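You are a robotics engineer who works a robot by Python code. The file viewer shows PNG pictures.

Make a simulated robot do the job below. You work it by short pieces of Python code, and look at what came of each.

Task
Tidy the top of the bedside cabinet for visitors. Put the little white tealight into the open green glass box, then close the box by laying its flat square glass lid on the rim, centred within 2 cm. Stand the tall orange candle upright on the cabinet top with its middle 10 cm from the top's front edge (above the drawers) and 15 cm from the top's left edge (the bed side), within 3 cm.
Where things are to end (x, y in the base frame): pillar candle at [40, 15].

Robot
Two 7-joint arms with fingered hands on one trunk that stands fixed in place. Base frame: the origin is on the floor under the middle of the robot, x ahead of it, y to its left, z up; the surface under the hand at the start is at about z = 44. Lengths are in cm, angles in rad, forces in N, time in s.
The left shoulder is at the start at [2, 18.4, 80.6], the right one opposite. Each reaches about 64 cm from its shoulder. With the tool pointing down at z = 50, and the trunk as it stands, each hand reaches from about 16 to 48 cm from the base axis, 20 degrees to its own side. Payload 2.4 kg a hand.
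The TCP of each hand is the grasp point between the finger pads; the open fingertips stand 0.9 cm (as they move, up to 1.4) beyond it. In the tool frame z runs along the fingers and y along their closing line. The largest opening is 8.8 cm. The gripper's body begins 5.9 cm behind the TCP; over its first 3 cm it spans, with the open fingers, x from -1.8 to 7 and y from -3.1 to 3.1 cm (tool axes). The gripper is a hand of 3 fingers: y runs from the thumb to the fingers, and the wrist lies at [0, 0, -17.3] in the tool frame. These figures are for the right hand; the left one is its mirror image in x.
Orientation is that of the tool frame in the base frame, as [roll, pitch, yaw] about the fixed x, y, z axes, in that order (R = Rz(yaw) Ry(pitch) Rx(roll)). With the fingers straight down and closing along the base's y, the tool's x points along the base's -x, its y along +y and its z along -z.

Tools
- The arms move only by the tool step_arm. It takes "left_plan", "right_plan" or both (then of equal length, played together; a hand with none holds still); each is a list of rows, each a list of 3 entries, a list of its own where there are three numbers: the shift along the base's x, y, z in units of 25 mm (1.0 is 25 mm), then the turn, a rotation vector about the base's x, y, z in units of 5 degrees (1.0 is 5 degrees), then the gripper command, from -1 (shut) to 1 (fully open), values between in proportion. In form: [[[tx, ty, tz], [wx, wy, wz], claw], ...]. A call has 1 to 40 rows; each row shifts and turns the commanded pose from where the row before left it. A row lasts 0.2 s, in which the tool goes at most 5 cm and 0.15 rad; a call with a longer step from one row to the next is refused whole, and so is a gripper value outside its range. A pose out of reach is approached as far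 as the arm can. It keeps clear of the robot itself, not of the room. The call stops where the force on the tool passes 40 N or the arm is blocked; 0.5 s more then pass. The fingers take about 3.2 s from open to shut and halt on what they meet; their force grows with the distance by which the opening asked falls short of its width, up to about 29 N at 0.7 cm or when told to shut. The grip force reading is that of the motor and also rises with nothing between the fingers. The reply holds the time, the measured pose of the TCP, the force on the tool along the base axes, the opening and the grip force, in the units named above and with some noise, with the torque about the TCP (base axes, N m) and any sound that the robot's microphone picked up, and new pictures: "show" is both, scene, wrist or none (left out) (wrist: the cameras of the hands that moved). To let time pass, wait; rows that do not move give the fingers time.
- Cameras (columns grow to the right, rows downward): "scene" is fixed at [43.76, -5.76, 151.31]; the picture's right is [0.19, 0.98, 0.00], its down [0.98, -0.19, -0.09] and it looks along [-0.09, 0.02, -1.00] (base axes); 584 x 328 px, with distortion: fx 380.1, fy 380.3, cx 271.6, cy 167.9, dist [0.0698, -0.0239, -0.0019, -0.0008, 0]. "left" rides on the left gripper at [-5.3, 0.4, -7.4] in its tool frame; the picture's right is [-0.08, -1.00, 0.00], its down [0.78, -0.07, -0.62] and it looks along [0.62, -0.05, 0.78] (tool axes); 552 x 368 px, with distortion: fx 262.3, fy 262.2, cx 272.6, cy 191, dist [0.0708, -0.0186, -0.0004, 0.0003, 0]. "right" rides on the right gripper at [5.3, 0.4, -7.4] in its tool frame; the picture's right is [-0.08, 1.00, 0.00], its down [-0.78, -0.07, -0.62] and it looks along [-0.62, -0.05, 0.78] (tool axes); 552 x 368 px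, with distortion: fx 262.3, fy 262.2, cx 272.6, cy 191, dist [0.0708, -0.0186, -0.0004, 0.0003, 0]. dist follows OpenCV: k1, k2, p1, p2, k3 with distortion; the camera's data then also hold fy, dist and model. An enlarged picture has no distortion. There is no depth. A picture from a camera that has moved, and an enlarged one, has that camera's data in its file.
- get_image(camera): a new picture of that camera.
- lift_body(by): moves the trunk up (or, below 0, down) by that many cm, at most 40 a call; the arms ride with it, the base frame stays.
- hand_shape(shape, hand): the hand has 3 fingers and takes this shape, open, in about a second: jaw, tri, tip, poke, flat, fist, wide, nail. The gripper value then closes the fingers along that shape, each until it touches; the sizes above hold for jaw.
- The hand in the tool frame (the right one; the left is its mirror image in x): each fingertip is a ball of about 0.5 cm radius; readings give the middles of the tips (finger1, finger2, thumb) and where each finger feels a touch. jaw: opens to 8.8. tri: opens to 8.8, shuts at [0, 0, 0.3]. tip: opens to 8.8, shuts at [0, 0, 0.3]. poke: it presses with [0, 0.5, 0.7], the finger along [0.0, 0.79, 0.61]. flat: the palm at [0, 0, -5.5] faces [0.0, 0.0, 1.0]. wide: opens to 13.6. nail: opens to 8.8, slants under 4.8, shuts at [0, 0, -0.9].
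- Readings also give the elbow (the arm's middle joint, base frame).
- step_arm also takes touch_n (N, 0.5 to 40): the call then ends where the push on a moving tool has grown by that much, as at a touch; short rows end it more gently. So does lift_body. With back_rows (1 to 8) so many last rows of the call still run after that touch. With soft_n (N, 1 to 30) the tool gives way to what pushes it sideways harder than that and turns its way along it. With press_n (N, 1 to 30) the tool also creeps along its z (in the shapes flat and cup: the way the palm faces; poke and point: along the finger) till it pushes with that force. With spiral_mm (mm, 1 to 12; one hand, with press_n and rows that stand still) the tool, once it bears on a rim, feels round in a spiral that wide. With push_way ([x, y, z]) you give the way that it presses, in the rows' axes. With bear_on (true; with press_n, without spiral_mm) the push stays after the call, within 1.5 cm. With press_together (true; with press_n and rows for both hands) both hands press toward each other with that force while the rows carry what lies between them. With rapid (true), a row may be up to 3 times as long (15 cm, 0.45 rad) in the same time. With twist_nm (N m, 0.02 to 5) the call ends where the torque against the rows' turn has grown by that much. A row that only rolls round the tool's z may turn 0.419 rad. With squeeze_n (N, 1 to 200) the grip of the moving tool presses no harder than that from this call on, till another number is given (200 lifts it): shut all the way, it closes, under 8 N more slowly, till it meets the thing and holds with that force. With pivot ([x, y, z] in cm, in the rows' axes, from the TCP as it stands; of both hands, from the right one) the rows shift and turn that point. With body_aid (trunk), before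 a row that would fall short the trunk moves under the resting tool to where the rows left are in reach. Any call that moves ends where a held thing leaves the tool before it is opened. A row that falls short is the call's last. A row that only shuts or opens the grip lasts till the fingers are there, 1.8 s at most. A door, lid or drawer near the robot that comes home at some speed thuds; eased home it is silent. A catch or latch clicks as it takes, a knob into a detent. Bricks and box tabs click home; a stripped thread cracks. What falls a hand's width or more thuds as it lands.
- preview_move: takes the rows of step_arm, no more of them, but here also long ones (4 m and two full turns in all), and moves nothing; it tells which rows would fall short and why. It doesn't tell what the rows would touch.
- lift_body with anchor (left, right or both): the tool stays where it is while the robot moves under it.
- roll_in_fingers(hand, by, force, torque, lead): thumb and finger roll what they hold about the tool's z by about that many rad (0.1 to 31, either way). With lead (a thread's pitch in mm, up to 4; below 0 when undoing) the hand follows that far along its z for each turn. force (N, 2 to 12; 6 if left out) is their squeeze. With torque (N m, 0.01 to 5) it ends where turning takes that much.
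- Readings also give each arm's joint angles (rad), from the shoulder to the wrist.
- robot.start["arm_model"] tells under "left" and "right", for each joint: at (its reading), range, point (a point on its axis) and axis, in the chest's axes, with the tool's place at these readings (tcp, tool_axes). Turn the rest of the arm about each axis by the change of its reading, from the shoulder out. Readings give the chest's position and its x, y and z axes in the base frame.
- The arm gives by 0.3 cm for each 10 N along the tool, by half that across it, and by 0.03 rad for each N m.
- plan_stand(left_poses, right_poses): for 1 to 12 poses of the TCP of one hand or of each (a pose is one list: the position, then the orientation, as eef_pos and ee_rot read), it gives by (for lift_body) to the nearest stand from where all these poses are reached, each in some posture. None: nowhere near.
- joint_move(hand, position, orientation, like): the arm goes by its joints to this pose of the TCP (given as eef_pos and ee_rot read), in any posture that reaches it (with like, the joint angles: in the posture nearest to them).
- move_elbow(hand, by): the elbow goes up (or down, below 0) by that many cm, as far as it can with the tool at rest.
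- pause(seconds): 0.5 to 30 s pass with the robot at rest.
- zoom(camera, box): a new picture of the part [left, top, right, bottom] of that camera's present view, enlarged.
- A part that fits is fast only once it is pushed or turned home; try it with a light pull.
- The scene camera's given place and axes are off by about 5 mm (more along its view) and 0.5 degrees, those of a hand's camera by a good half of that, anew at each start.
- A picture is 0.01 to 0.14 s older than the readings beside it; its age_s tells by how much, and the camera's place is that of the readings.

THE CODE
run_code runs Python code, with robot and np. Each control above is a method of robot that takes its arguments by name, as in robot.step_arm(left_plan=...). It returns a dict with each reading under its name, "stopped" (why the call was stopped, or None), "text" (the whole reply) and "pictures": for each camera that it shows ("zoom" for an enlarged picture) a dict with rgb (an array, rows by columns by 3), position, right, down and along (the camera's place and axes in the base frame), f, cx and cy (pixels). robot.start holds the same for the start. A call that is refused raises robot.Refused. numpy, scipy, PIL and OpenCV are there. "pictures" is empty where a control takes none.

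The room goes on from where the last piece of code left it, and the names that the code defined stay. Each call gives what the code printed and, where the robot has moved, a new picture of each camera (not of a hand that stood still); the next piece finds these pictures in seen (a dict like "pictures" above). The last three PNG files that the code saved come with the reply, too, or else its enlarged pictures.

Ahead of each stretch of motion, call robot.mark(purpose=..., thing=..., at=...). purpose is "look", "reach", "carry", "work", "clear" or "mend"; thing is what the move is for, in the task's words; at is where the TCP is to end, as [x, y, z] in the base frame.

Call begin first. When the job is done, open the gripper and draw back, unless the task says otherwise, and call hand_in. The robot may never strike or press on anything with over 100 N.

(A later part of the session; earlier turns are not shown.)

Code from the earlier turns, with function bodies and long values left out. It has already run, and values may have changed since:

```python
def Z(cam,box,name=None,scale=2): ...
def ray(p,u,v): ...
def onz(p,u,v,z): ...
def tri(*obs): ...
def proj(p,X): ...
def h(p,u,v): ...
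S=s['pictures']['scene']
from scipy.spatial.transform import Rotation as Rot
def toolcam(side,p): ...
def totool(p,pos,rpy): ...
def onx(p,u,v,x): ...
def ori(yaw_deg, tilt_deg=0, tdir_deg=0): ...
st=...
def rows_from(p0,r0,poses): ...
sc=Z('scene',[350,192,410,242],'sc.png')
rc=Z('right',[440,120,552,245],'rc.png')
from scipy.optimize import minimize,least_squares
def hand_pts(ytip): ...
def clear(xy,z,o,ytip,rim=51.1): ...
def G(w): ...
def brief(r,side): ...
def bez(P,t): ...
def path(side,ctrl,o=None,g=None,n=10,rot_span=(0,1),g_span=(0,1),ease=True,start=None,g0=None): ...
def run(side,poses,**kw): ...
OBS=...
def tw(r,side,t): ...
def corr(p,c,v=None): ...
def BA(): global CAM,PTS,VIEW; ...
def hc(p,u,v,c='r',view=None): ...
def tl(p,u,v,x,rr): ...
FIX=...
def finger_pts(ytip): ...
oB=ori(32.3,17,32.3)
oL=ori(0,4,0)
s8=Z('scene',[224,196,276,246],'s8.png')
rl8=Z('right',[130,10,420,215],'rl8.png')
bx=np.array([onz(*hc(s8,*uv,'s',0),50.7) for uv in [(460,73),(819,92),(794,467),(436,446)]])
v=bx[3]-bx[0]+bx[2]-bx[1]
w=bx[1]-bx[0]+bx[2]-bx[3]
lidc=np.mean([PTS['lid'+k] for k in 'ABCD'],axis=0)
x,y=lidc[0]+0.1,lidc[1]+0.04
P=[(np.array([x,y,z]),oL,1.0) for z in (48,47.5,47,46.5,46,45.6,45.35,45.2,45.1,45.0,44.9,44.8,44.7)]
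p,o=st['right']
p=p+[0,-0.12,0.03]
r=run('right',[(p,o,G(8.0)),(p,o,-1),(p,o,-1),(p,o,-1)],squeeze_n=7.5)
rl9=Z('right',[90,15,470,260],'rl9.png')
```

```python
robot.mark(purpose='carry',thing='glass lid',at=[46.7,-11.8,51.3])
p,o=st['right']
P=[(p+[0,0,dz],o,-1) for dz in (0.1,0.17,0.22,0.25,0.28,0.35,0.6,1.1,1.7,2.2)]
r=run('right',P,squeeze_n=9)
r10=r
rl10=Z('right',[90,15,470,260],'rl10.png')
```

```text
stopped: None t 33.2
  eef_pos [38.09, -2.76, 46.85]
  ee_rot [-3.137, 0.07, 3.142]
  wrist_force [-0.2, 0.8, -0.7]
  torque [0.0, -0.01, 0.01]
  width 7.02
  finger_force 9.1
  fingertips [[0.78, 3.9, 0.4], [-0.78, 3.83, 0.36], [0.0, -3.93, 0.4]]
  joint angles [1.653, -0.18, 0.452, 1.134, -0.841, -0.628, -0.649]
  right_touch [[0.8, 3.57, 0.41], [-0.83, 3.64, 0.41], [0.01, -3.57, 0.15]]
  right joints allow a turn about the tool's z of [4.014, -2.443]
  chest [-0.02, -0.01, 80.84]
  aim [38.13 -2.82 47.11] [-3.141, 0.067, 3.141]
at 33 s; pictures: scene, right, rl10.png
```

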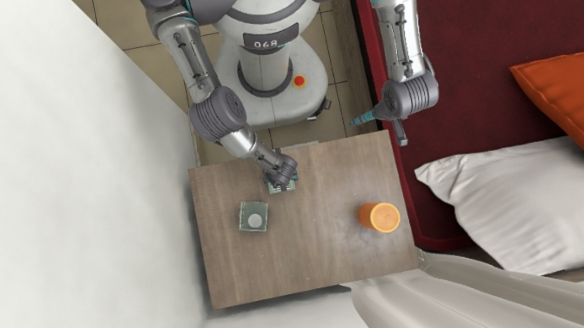

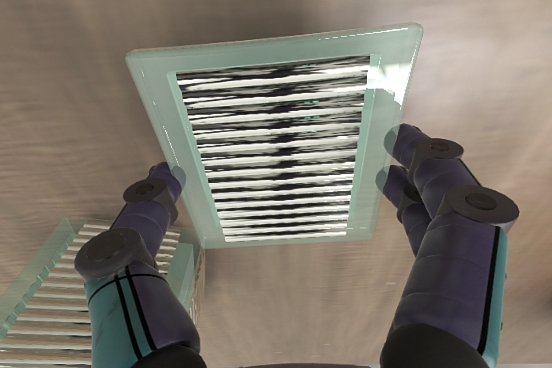

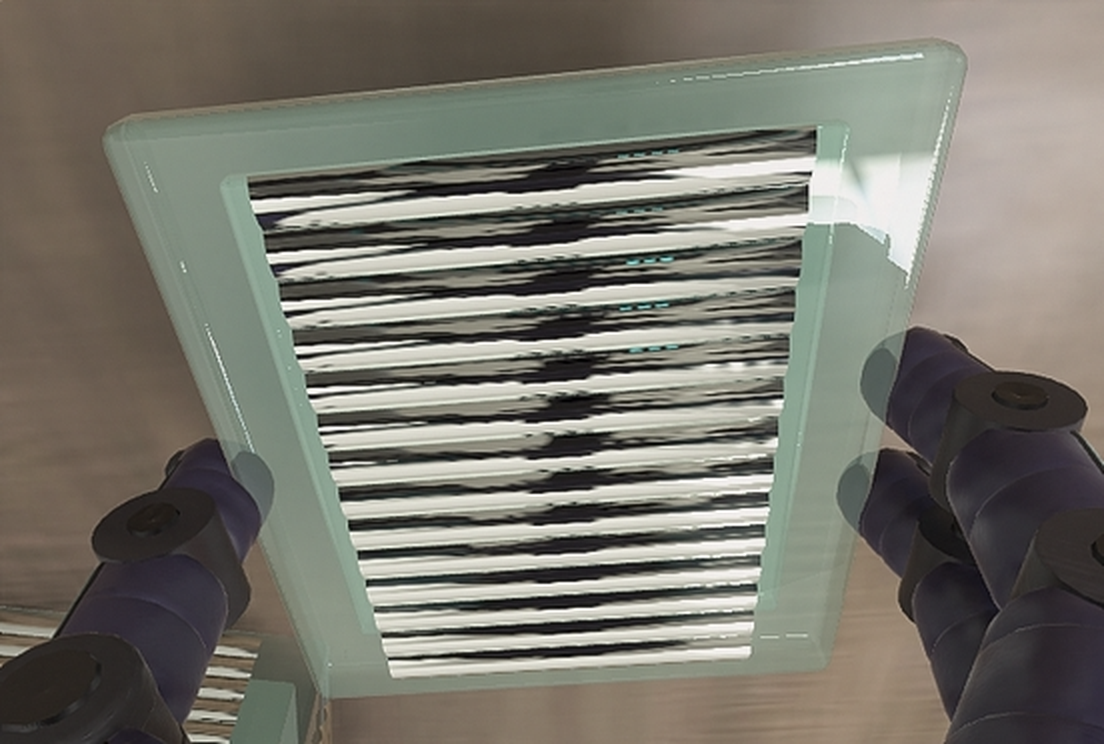

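```python
LM=np.array([[-3.275,-2.405,0],[-3.275,2.405,0],[3.275,2.405,0],[3.275,-2.405,0]])
def lidpose(pic,uvs,x0):
    def res(x):
        Rm=Rot.from_euler('xyz',x[3:]);e=[]
        for m,uv in zip(LM,uvs):
            q,u,v=hc(pic,*uv);e+=list(proj(q,x[:3]+Rm.apply(m))-[u,v])
        return e
    o=least_squares(res,np.r_[x0,0,0,0]);print('lid',o.x[:3],np.degrees(o.x[3:]),o.fun);return o.x[:3],Rot.from_euler('xyz',o.x[3:])
lidpose(rl9,[(252,185),(828,132),(750,645),(399,662)],[38,-2.9,45])
lp,lo=lidpose(rl10,[(247,178),(818,125),(750,659),(392,679)],[38,-2.9,47])
Tm=Rot.from_euler('xyz',r10['right_ee_rot']);lt=Tm.inv().apply(lp-r10['right_eef_pos']);lr=Tm.inv()*lo;print(lt)
boxc=np.array([46.63,-11.8,50.7]);byaw=-14.66
oP=Rot.from_euler('z',byaw,degrees=True)*lr.inv();print(oP.apply([0,0,1]))
tg=boxc+[0,0,0.6]-oP.apply(lt);print(tg)
P=path('right',[[38.1,-2.8,55],[41,-6,56.5],[tg[0],tg[1],56],tg+[0.1,0,2.0]],oP,n=14,rot_span=(0.3,1))
print(robot.preview_move(right_plan=rows_from(*st['right'],P+[(tg-[0,0,0.3],oP,-1)]))['text'])
print(np.array([x[0] for x in P]))
```

```text
lid [38.18 -2.74 44.94] [ 0.32 -0.08 -0.05] [-0.38 -0.6   0.05  0.3  -0.94  0.01  1.5   0.46]
lid [37.82 -2.73 46.89] [-0.33 -3.48 -0.19] [-0.26 -0.41  0.05  0.11 -0.87  0.16  1.23  0.3 ]
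[ 0.26  0.03 -0.06]
[ 0.01 -0.   -1.  ]
[ 46.88 -11.89  51.24]
right hand would fall short: row 15 (row 15: the arm is stretched; short by 1.2 cm and 0.0 rad; no clear posture reaches the last pose from here; it does with the tool turned by [0.14, -0.227, 0.0] rad about the base axes; with body_aid the robot looks for a place from which the rows are in reach)
right fingertips at the last pose, as now bent (base frame): [[47.0, -8.1, 50.5], [48.6, -8.5, 50.5], [45.8, -15.9, 50.5]]
[[ 38.13  -2.82  47.57]
 [ 38.16  -2.85  48.39]
 [ 38.25  -2.95  49.55]
 [ 38.49  -3.21  50.97]
 [ 38.99  -3.75  52.5 ]
 [ 39.85  -4.67  53.86]
 [ 41.02  -5.89  54.82]
 [ 42.33  -7.24  55.31]
 [ 43.62  -8.57  55.44]
 [ 44.81  -9.77  55.28]
 [ 45.81 -10.77  54.89]
 [ 46.53 -11.48  54.32]
 [ 46.9  -11.83  53.68]
 [ 46.98 -11.89  53.24]]
at 33 s; pictures: scene
```

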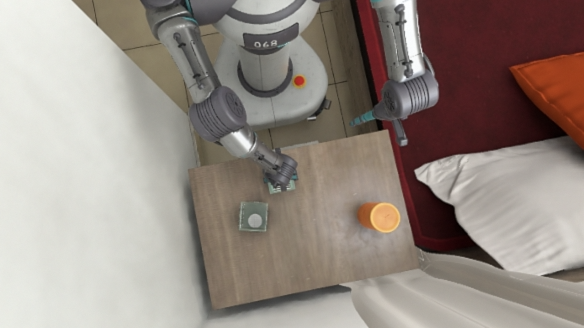

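```python
for tilt in (2.5,3,3.5,4):
    oP=ori(byaw+0.19,tilt,byaw)
    P=path('right',[[38.1,-2.8,55],[41,-6,56],[tg[0],tg[1],55.5],tg+[0.1,0,1.7]],oP,n=14,rot_span=(0.3,1))
    t=robot.preview_move(right_plan=rows_from(*st['right'],P+[(tg+[0.1,0,-0.6],oP,-1)]))['text'];print(tilt,t[:100])
    if t.startswith('every'):break
r=run('right',P);r11=r
rl11=Z('right',[90,0,470,260],'rl11.png')
s11=Z('scene',[224,190,284,246],'s11.png')
```

```text
2.5 every row is in reach
right fingertips at the last pose, as now bent (base frame): [[47.1, -8.1, 50.
stopped: None t 36.5
  eef_pos [46.96, -11.97, 52.75]
  ee_rot [3.14, 0.045, 2.892]
  wrist_force [0.4, -0.1, -1.3]
  torque [-0.01, 0.0, 0.03]
  width 6.88
  finger_force 9.1
  fingertips [[0.77, 3.96, 0.34], [-0.78, 3.83, 0.36], [0.05, -3.88, 0.33]]
  joint angles [1.546, -0.016, 0.559, 0.518, -0.658, -1.075, -0.995]
  right_touch [[0.84, 3.57, 0.27], [-0.77, 3.62, 0.41], [0.04, -3.57, 0.15]]
  right joints allow a turn about the tool's z of [4.189, -2.094]
  chest [-0.01, -0.01, 80.83]
  aim [ 46.98 -11.89  52.94] [-3.141, 0.044, 2.889]
at 36 s; pictures: scene, right, rl11.png, s11.png
```

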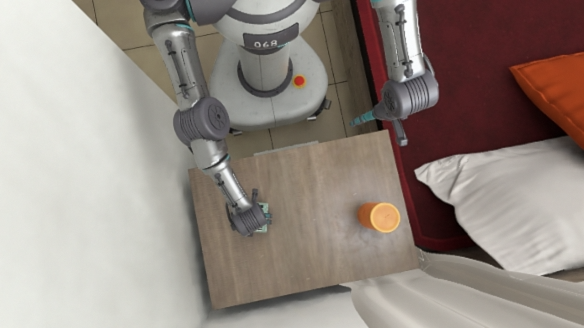

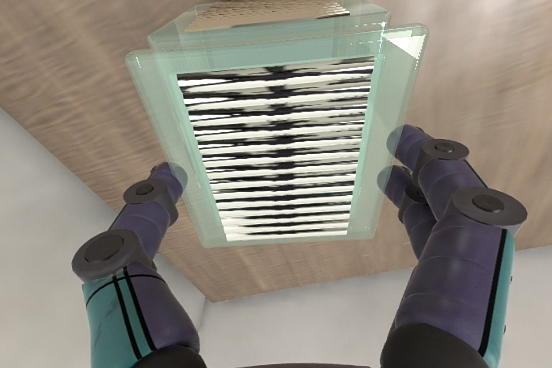

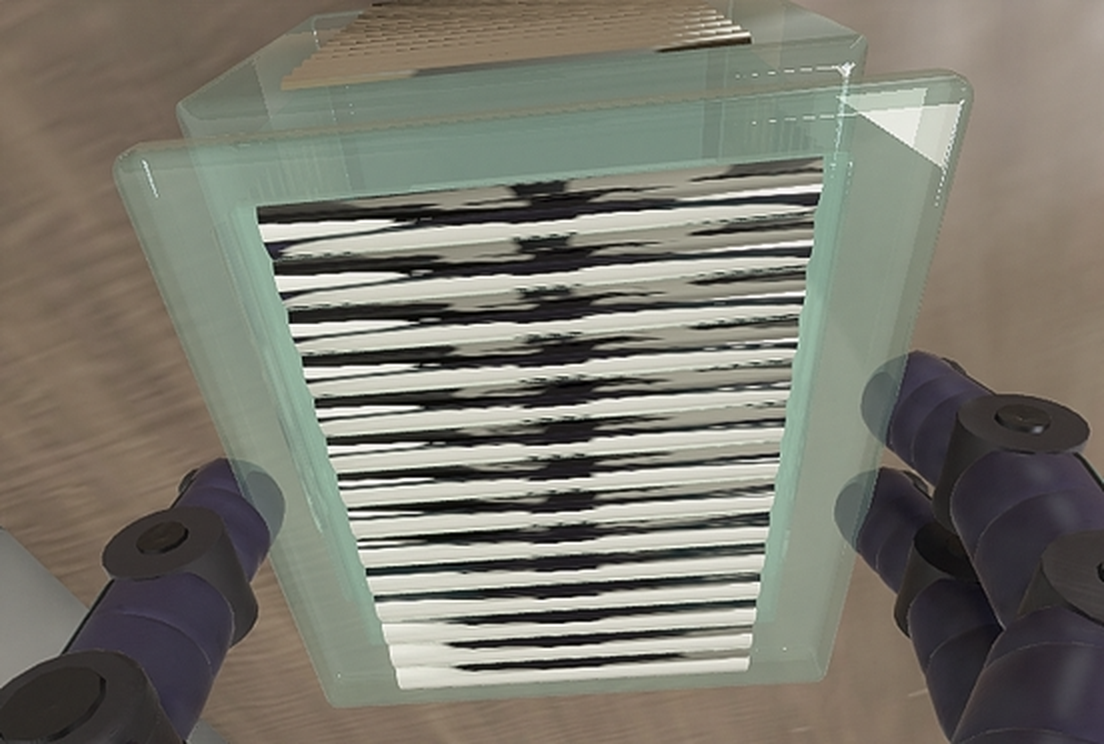

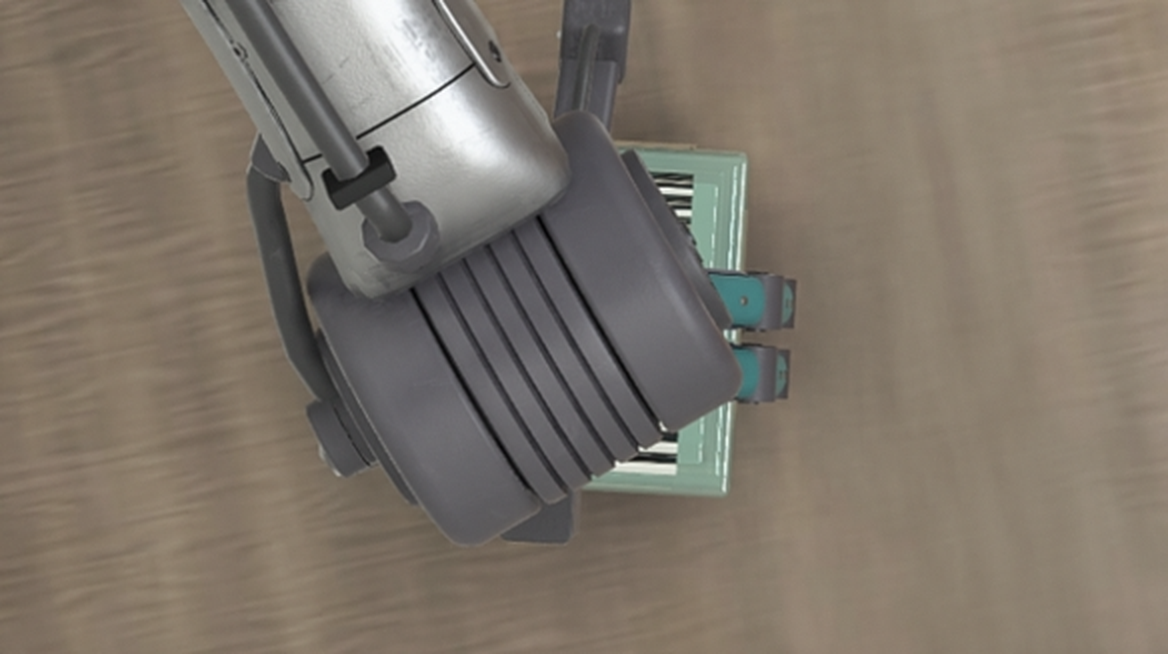

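```python
lp,lo=lidpose(rl11,[(256,207),(824,156),(749,669),(399,689)],[46.6,-11.8,53])
for z in (50.5,50.7,50.9):
    a,b=onz(*hc(rl11,175,104),z),onz(*hc(rl11,870,35),z);w=(b-a)/np.linalg.norm(b-a)
    print(z,a,b,np.linalg.norm(b-a),(a+b)/2+3.72*np.array([w[1],-w[0],0]),np.degrees(np.arctan2(-w[0],w[1])))
print([lp+lo.apply([-3.7,sy*3.56,-0.2]) for sy in (-1,1)])
print(onz(*hc(s11,748,153,'s',0),52.5),onz(*hc(s11,727,496,'s',0),52.7),bx[1],bx[2])
```

```text
lid [ 46.83 -11.73  52.82] [ -0.04  -0.23 -14.6 ] [-0.24 -0.24  0.16 -0.13 -1.34  0.35  1.5   0.25]
50.5 [ 42.28 -14.44  50.5 ] [44.08 -7.45 50.5 ] 7.214582551624916 [ 46.78 -11.87  50.5 ] -14.451805414700154
50.7 [ 42.27 -14.35  50.7 ] [44.03 -7.51 50.7 ] 7.057983348712124 [ 46.75 -11.86  50.7 ] -14.451805414700178
50.9 [ 42.26 -14.26  50.9 ] [43.98 -7.57 50.9 ] 6.901384145799339 [ 46.72 -11.84  50.9 ] -14.451805414700194
[array([ 42.35, -14.24,  52.61]), array([44.14, -7.35, 52.61])]
[43.92 -7.29 52.5 ] [51.2  -9.21 52.7 ] [43.91 -7.33 50.7 ] [51.15 -9.29 50.7 ]
at 36 s; pictures: none, as the robot has not moved
```

```python
p,o=st['right'];p=p+[-0.05,-0.1,0]
P=[(np.array([p[0],p[1],z]),o,-1) for z in (52.6,52.25,51.95,51.75,51.6,51.48,51.36,51.24,51.12,51.0,50.88)]
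r=run('right',P,touch_n=2.5);r12=r
rl12=Z('right',[90,0,470,260],'rl12.png')
s12=Z('scene',[224,190,284,246],'s12.png')
```

```text
stopped: stopped in row 9 (right hand): the force on the tool changed by as much as was asked; the commanded pose now lies on the row's line, as far along as the tool got t 38.7
  eef_pos [46.88, -12.02, 51.36]
  ee_rot [3.14, 0.045, 2.89]
  wrist_force [0.1, 0.5, 0.6]
  torque [0.04, -0.02, 0.01]
  width 6.88
  finger_force 8.6
  fingertips [[0.77, 3.96, 0.34], [-0.81, 4.03, 0.44], [0.05, -3.88, 0.33]]
  joint angles [1.466, -0.04, 0.56, 0.398, -0.651, -1.094, -1.037]
  right_touch [[0.88, 3.7, 0.44], [-0.82, 3.72, 0.41], [0.03, -3.48, 0.21]]
  right joints allow a turn about the tool's z of [4.189, -1.92]
  stopped in row 9 (right hand) the force on the tool changed by as much as was asked; the commanded pose now lies on the row's line, as far along as the tool got
  chest [-0.01, -0.01, 80.83]
  aim [ 46.93 -11.99  50.88] [-3.141, 0.044, 2.889]
at 39 s; pictures: scene, right, rl12.png, s12.png
```

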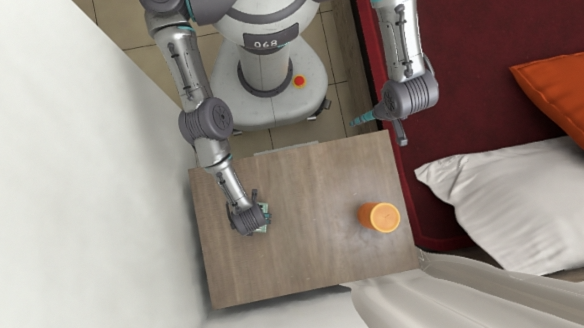

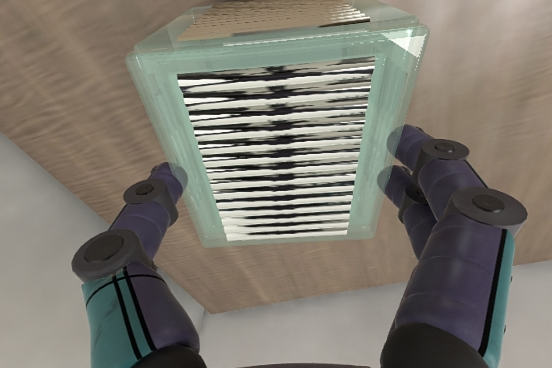

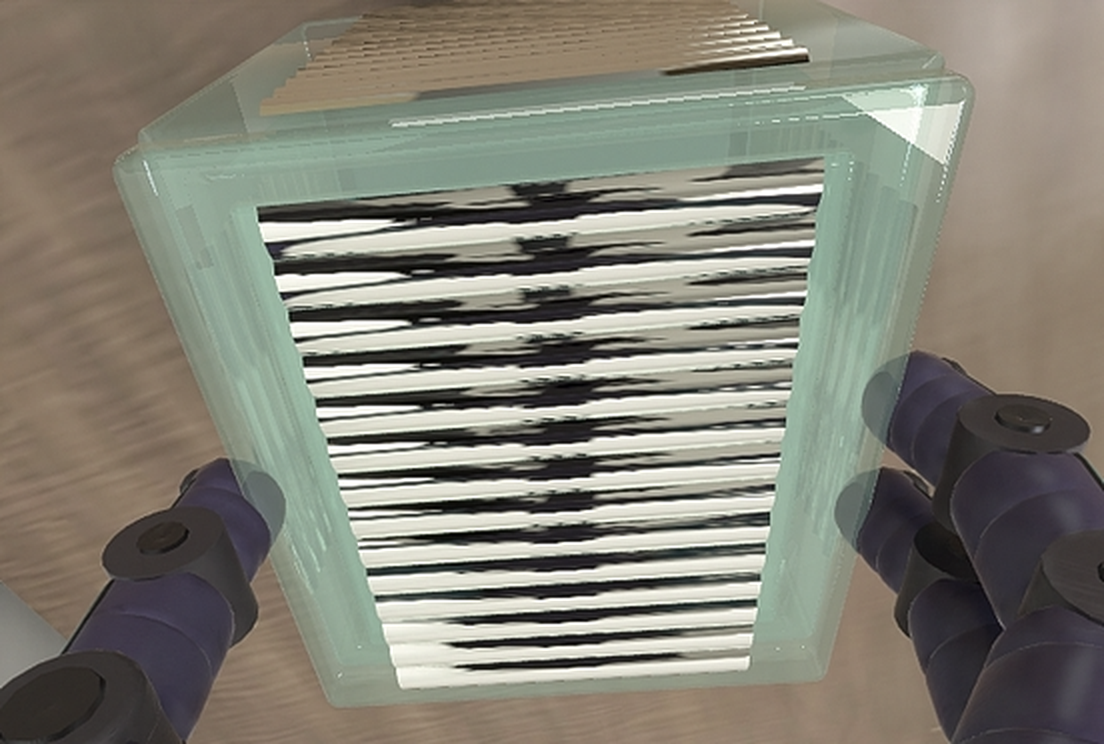

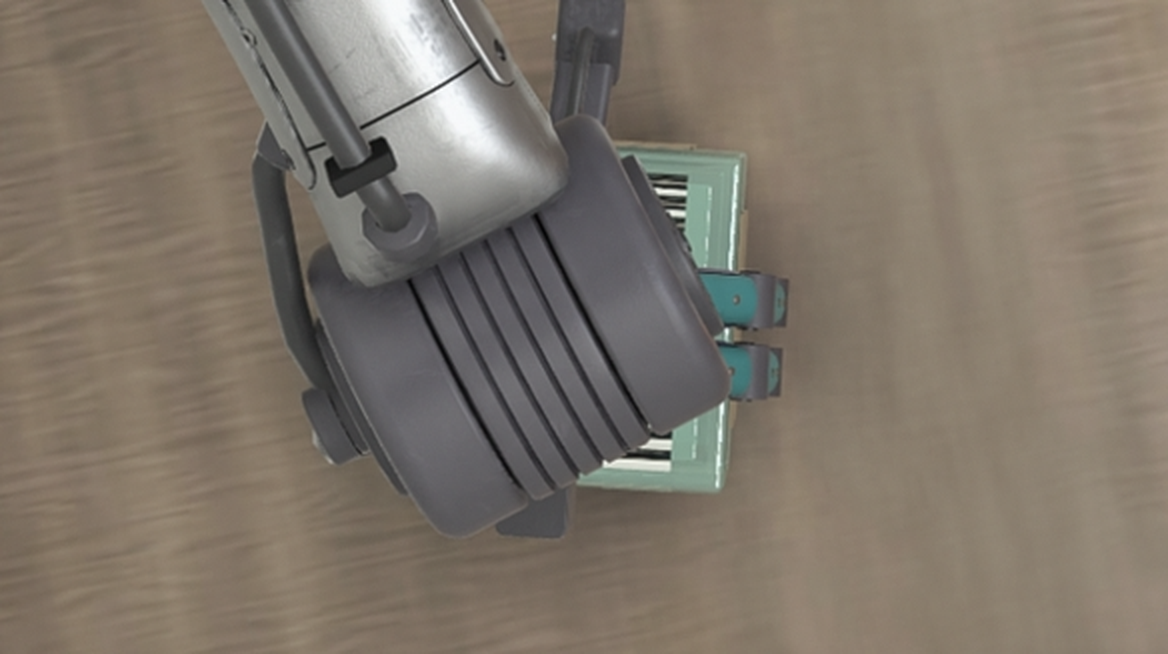

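```python
robot.mark(purpose='clear',thing='glass lid',at=[37,-15,63])
p,o=st['right']
r=run('right',[(p,o,G(8.6))]*2)
assert not r['stopped'] and r['right_width']>7.9
r=run('right',path('right',[[p[0]-0.2,p[1],57],[43,-13,61],[37,-15,63]],ori(0,0,0),1.0,n=10,rot_span=(0.25,1)))
s13=Z('scene',[224,196,276,246],'s13.png')
q=seen['right'] if False else robot.get_image(camera='right')['pictures']['right'];u,v=proj(q,[46.7,-11.8,48.5])
rb13=Z('right',[int(u-75),int(v-65),int(u+75),int(v+65)],'rb13.png')
```

```text
stopped: None t 40.2
  eef_pos [46.89, -12.02, 51.32]
  ee_rot [3.14, 0.045, 2.89]
  wrist_force [-0.3, 0.1, -0.2]
  torque [0.01, -0.02, -0.01]
  width 8.65
  finger_force 0.0
  fingertips [[0.79, 4.82, 0.26], [-0.74, 4.83, 0.44], [0.02, -4.9, 0.31]]
  joint angles [1.461, -0.044, 0.562, 0.386, -0.651, -1.1, -1.04]
  left_mean force [-0.09, 0.02, -0.15]
  right_mean force [0.02, -0.23, 0.19]
  right joints allow a turn about the tool's z of [4.189, -1.92]
  chest [-0.02, -0.01, 80.83]
  aim [ 46.88 -12.02  51.36] [3.14, 0.045, 2.89]
stopped: None t 42.6
  eef_pos [37.02, -15.17, 62.94]
  ee_rot [3.141, 0.002, -3.139]
  wrist_force [0.3, -0.2, 0.8]
  torque [-0.01, 0.02, -0.01]
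  width 8.81
  finger_force 0.0
  fingertips [[0.88, 4.97, 0.35], [-0.86, 4.9, 0.38], [-0.06, -5.08, 0.33]]
  joint angles [2.243, 0.298, 0.464, 1.646, -0.757, -0.846, -0.93]
  right joints allow a turn about the tool's z of [4.887, -2.269]
  chest [-0.02, -0.01, 80.83]
  aim [ 37. -15.  63.] [-3.142, 0.0, -3.142]
at 43 s; pictures: scene, right, s13.png, rb13.png
```

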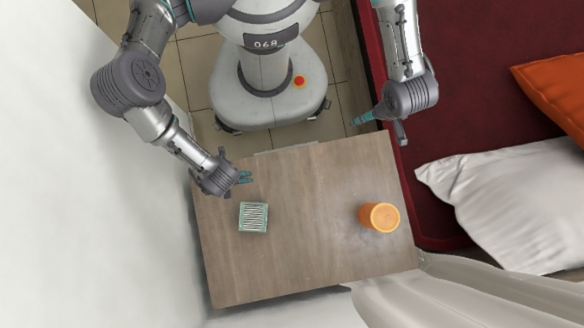

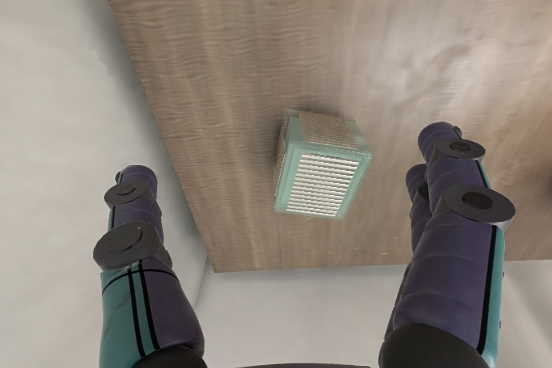

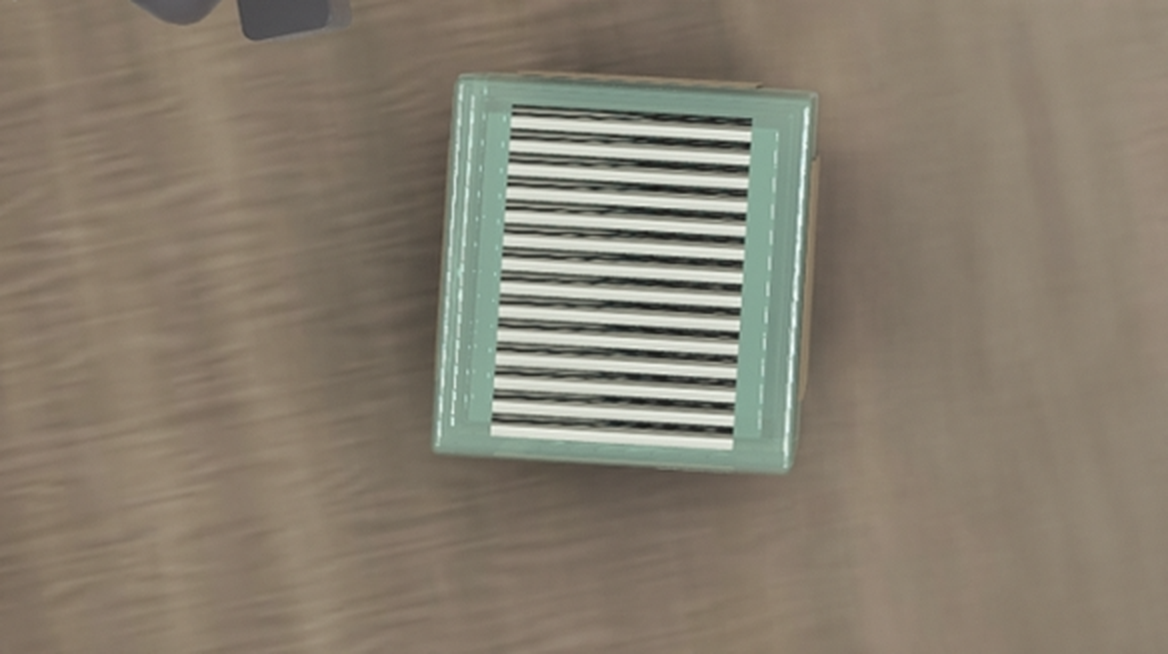

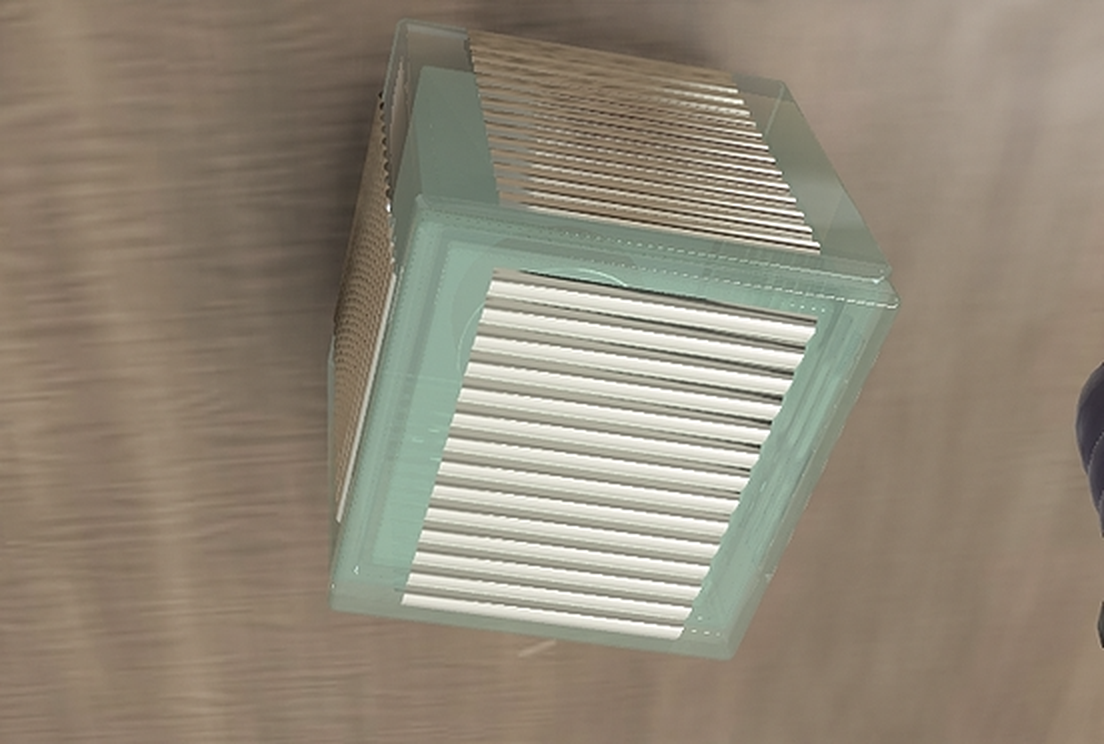

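```python
sc2=Z('scene',[350,192,410,242],'sc2.png')
print(tri(hc(sc,706,291,'s',0),hc(rc,874,525,'r',1)))
for z in (57,57.5,58,58.5):
    a=onz(*hc(sc,453,333,'s',0),z);b=onz(*hc(sc,846,335,'s',0),z);print(z,(a+b)/2,np.linalg.norm(a-b))
print(onz(*hc(sc,289,290,'s',0),44.2))
for u,v in [(188.5,169),(213,309),(387.5,129.5),(420,268)]: print(onz(corr(S,CAM['s'],VIEW[0]),u,v,44))
for tilt in (25,30,35):
    oC=ori(0,tilt,0)
    print(tilt,robot.preview_move(left_plan=rows_from(*st['left'],[([52,20.3,61],oC,1),([52.6,20.3,55.5],oC,1),([52.6,20.3,58],oC,1),([40,15,58],oC,1),([40,15,55.3],oC,1),([36,15,65],oC,1)]))['text'][:200],robot.plan_stand(left_poses=[[52.6,20.3,55.5]+list(oC.as_euler('xyz')),[40,15,55.5]+list(oC.as_euler('xyz'))])['by'])
```

```text
(array([52.3 , 21.16, 58.23]), [0.04, 0.04])
57 [53.01 20.26 57.  ] 7.384642559995021
57.5 [52.96 20.12 57.5 ] 7.345691907308208
58 [52.91 19.99 58.  ] 7.306741254621393
58.5 [52.87 19.85 58.5 ] 7.267790601934574
[51.82 16.45 44.2 ]
[ 30.04 -27.65  44.  ]
[ 69.19 -27.75  44.  ]
[30.11 30.08 44.  ]
[69.44 30.06 44.  ]
25 every row is in reach
left fingertips at the last pose, as now bent (base frame): [[36.9, 19.8, 65.1], [35.4, 19.8, 64.5], [36.2, 9.9, 64.8]] None
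30 every row is in reach
left fingertips at the last pose, as now bent (base frame): [[36.9, 19.8, 65.2], [35.5, 19.8, 64.4], [36.2, 9.9, 64.8]] 0.0
35 every row is in reach
left fingertips at the last pose, as now bent (base frame): [[36.8, 19.8, 65.3], [35.5, 19.8, 64.4], [36.2, 9.9, 64.8]] 0.0
at 43 s; pictures: scene, sc2.png
```

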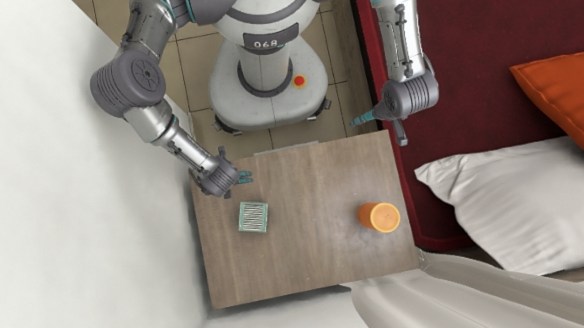

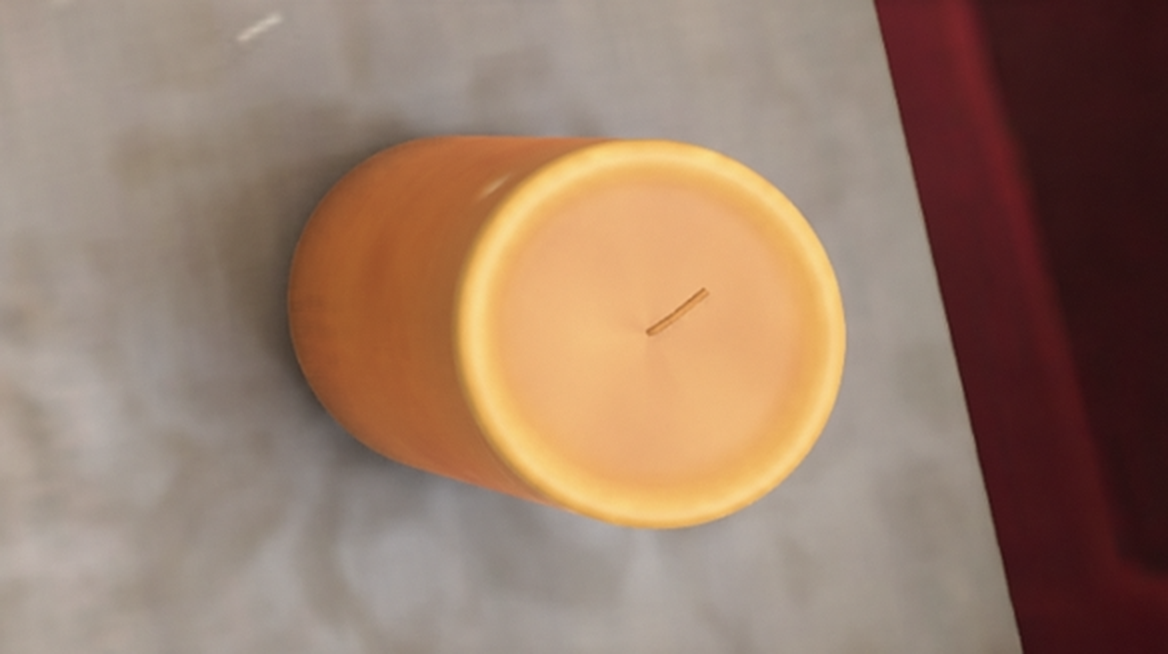

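```python
oC=ori(0,30,0)
robot.mark(purpose='reach',thing='orange candle',at=[52.8,20.1,55.6])
r=run('left',path('left',[[46,20,70],[51.5,20.1,60.5]],oC,1.0,n=12,rot_span=(0,0.9)));r14=r
lc=Z('left',[130,20,420,300],'lc.png')
sc3=Z('scene',[340,180,420,242],'sc3.png')
```

```text
stopped: None t 45.3
  eef_pos [51.36, 20.02, 60.56]
  ee_rot [3.137, 0.524, 3.137]
  wrist_force [0.0, -0.1, 0.6]
  torque [0.01, 0.01, -0.02]
  width 8.81
  finger_force 0.0
  fingertips [[-0.74, 4.91, 0.28], [0.8, 4.91, 0.24], [-0.04, -5.02, 0.34]]
  joint angles [2.011, -0.017, -0.096, 1.187, 0.295, -0.312, 1.312]
  left joints allow a turn about the tool's z of [5.236, -2.269]
  chest [-0.01, -0.01, 80.84]
  aim [51.5 20.1 60.5] [3.142, 0.524, 3.142]
at 45 s; pictures: scene, left, lc.png, sc3.png
```

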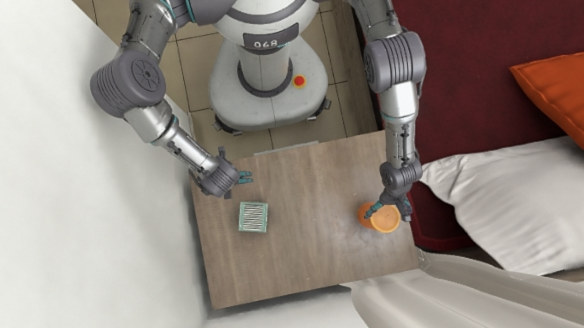

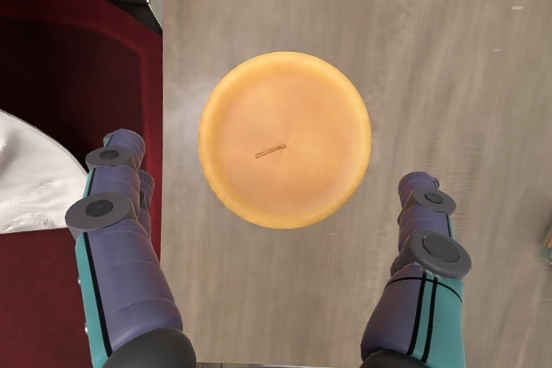

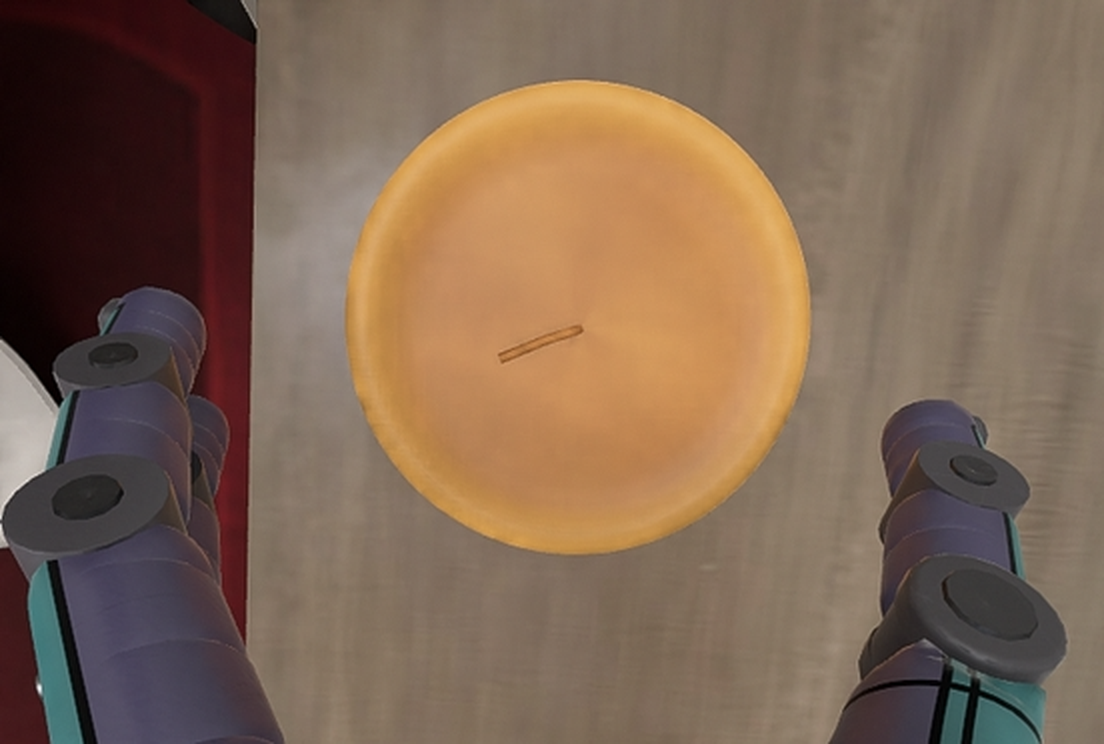

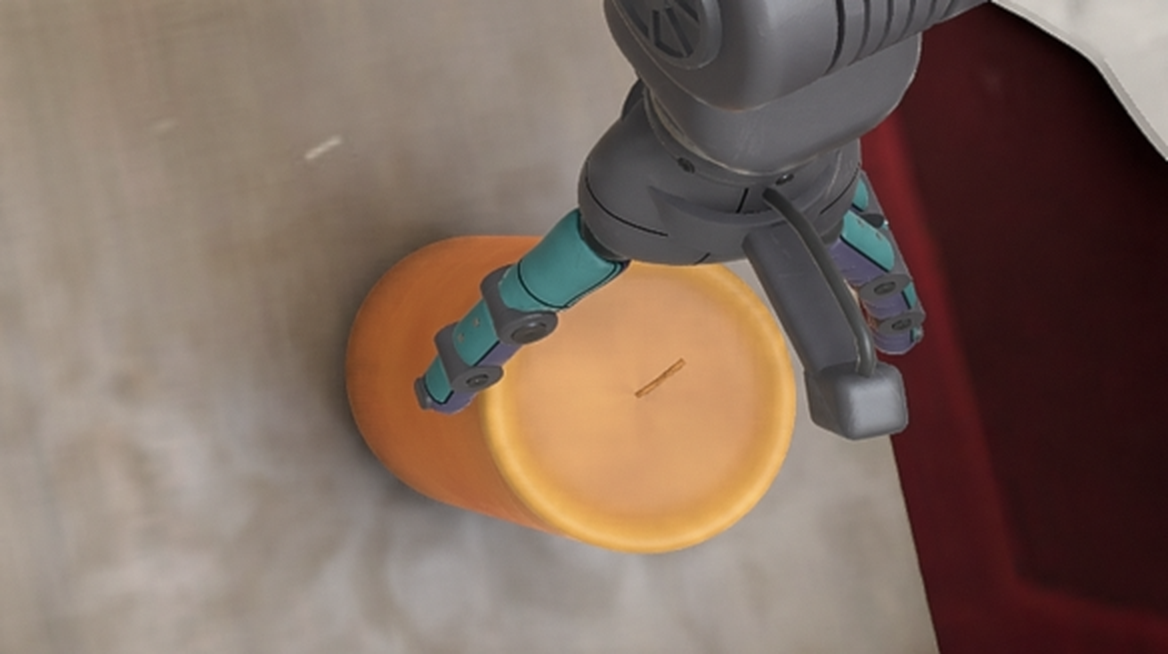

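```python
OBS['cwick']=[('s',0,h(sc,706,291)),('r',1,h(rc,874,525)),('l',8,h(lc,501,358))]
FIX+=[('l',h(lc,158,334),tw(r14,'left',[-0.8,4.91,0.3])),('l',h(lc,927,444),tw(r14,'left',[0,-5.02,0.3])),('s',h(sc3,448,389),tw(r14,'left',[0,-5.02,0.3]))]
import io,contextlib
with contextlib.redirect_stdout(io.StringIO()) as f: BA()
print('\n'.join(f.getvalue().split('\n')[:4]),PTS['cwick'])
for z in (57,57.5,58,58.5):
    a,b,c,d=[onz(*hc(lc,*uv,'l'),z) for uv in [(346,316),(811,316),(578,80),(578,554)]]
    print(z,(a+b+c+d)/4,np.linalg.norm(a-b),np.linalg.norm(c-d))
    if z==58:cc=np.array([(c+d)[0]/2,(a+b)[1]/2])
print(cc);assert np.linalg.norm(cc-[52.93,20.05])<0.4
cc=(cc+[52.93,20.05])/2
tcpC=np.array([cc[0],cc[1],55.6])-oC.apply([0,-0.05,0.3])
r=run('left',path('left',[tcpC+[0.12,0.06,-0.05]],oC,1.0,n=6),touch_n=3)
lc2=Z('left',[60,20,500,350],'lc2.png')
```

```text
cost 13.085208752616992 228 1.7842946298453963
s [-0.15 -0.04 -0.27] [-0.15 -0.22  0.58]
r [-0.18  0.19  0.23] [ 0.17 -0.1   0.06]
l [-0.09 -0.02 -0.1 ] [ 0.19 -0.14 -0.13] [52.2  20.95 58.38]
57 [52.91 19.59 57.  ] 8.126014758946917 8.148230231727357
57.5 [52.88 19.62 57.5 ] 7.80349385869058 7.824827601066473
58 [52.86 19.66 58.  ] 7.480972958434246 7.501424970405596
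58.5 [52.84 19.7  58.5 ] 7.158452058177913 7.17802233974471
[52.77 19.65]
Traceback (most recent call last):
  File "code38", line 11, in <module>
    print(cc);assert np.linalg.norm(cc-[52.93,20.05])<0.4
                     ^^^^^^^^^^^^^^^^^^^^^^^^^^^^^^^^^^^^
AssertionError
at 45 s; pictures: none, as the robot has not moved
```

```python
print(onz(*hc(sc,650,333,'s',0),58.2))
cc=np.array([52.82,19.72])
tcpC=np.array([cc[0],cc[1],56.0])-oC.apply([0,-0.05,0.3])
r=run('left',path('left',[tcpC+[0.12,0.06,-0.05]],oC,1.0,n=6),touch_n=3)
lc2=Z('left',[60,20,500,350],'lc2.png')
```

```text
[52.79 19.82 58.2 ]
stopped: None t 47.6
  eef_pos [52.72, 19.73, 56.19]
  ee_rot [3.137, 0.522, 3.139]
  wrist_force [-1.2, -1.4, 1.9]
  torque [-0.05, 0.0, -0.01]
  width 8.79
  finger_force 0.0
  fingertips [[-0.74, 4.91, 0.28], [0.8, 4.91, 0.24], [0.0, -5.13, 0.19]]
  joint angles [1.806, -0.024, -0.115, 0.962, 0.304, -0.337, 1.337]
  left_touch [None, None, [-0.02, -3.27, -2.8]]
  left joints allow a turn about the tool's z of [5.236, -2.094]
  chest [-0.03, -0.02, 80.84]
  aim [52.79 19.83 56.21] [-3.142, 0.524, -3.142]
at 48 s; pictures: scene, left, lc2.png
```

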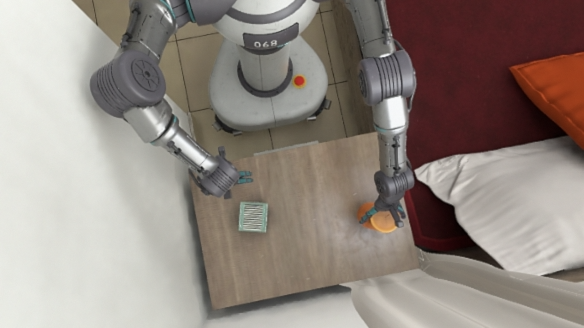

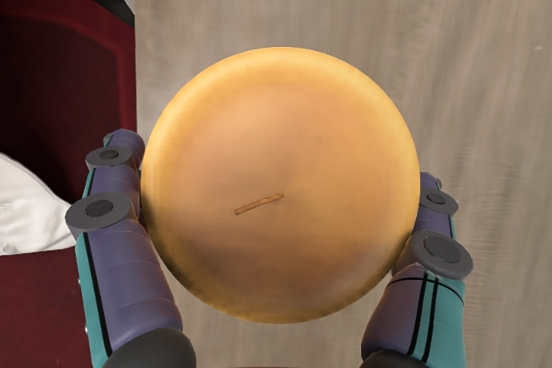

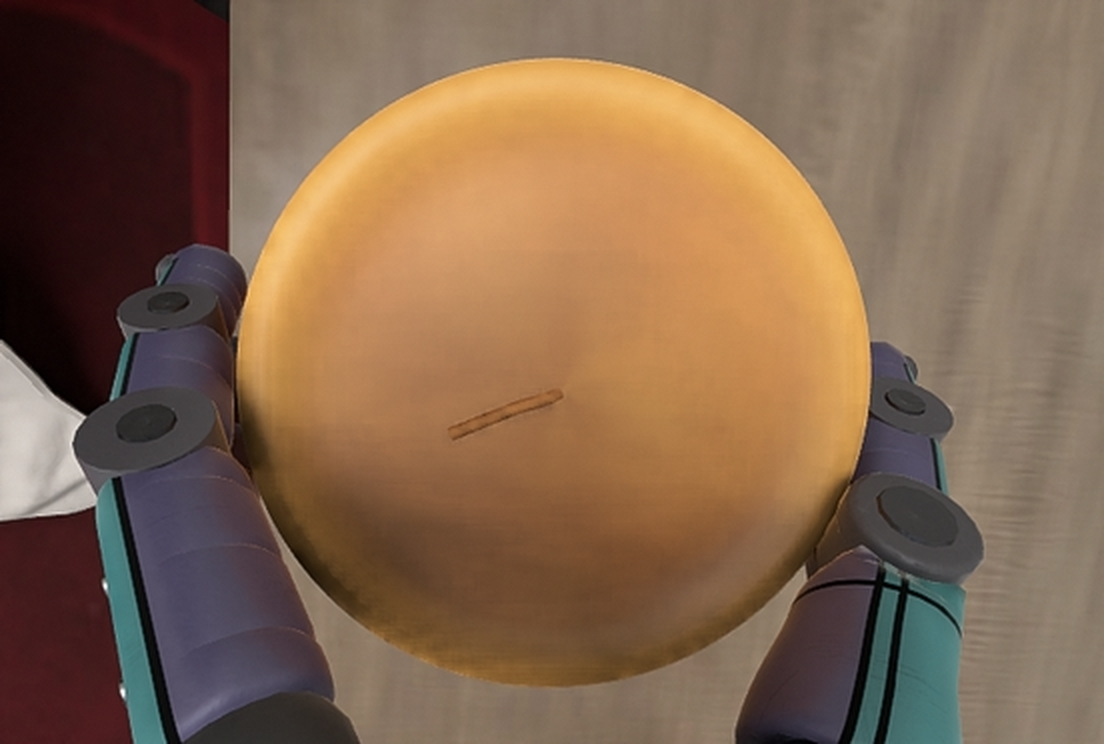

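```python
p,o=st['left'];p=p+[0.05,-0.03,0.3]
r=run('left',[(p,o,G(8.2)),(p,o,-1),(p,o,-1),(p,o,-1)],squeeze_n=22);r15=r
```

```text
stopped: None t 50.2
  eef_pos [52.79, 19.69, 56.62]
  ee_rot [3.135, 0.522, 3.138]
  wrist_force [0.9, 0.3, -1.3]
  torque [0.16, -0.02, 0.02]
  width 6.92
  finger_force 22.0
  fingertips [[-0.83, 3.63, 0.39], [0.83, 3.7, 0.35], [-0.06, -3.98, 0.53]]
  joint angles [1.817, -0.031, -0.12, 0.965, 0.304, -0.342, 1.344]
  left_mean force [-0.15, 0.8, -0.4]
  left_touch [[-0.69, 3.42, 0.27], [0.67, 3.49, 0.38], [-0.05, -3.46, -1.4]]
  right_mean force [0.09, 0.2, -0.12]
  left joints allow a turn about the tool's z of [5.236, -2.094]
  chest [0.01, -0.01, 80.83]
  aim [52.84 19.8  56.51] [-3.142, 0.524, -3.142]
at 50 s; pictures: scene, left
```

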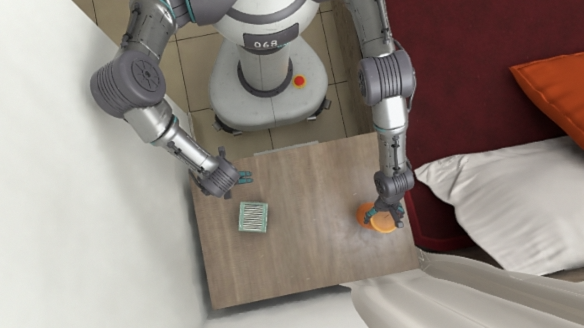

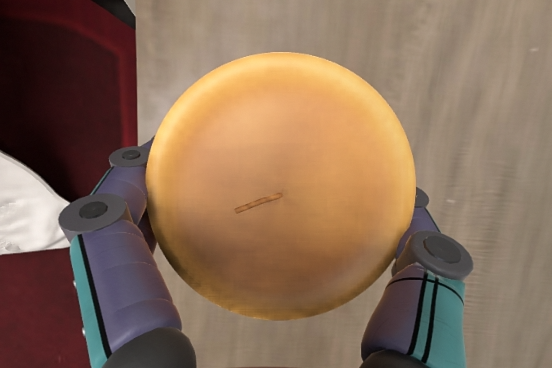

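```python
robot.mark(purpose='carry',thing='orange candle',at=[40,15,56.6])
p,o=st['left'];zC=p[2]
r=run('left',path('left',[p+[-0.2,-0.05,1.8]],o,-1,n=4));r16=r
sc4=Z('scene',[340,180,420,242],'sc4.png')
rc4=Z('right',[470,150,552,300],'rc4.png')
```

```text
stopped: None t 52.0
  eef_pos [52.68, 19.67, 58.38]
  ee_rot [3.139, 0.521, -3.14]
  wrist_force [-0.1, -0.9, -5.0]
  torque [0.02, -0.03, -0.03]
  width 6.85
  finger_force 22.0
  fingertips [[-0.85, 3.52, 0.38], [0.8, 3.6, 0.41], [0.05, -4.14, 0.37]]
  joint angles [1.892, -0.026, -0.11, 1.042, 0.305, -0.342, 1.33]
  left_touch [[-0.71, 3.26, 0.42], [0.7, 3.39, 0.39], [-0.05, -3.64, -1.38]]
  left joints allow a turn about the tool's z of [5.236, -2.094]
  chest [0.01, 0.0, 80.83]
  aim [52.64 19.75 58.31] [-3.142, 0.524, -3.142]
at 52 s; pictures: scene, left, sc4.png, rc4.png
```

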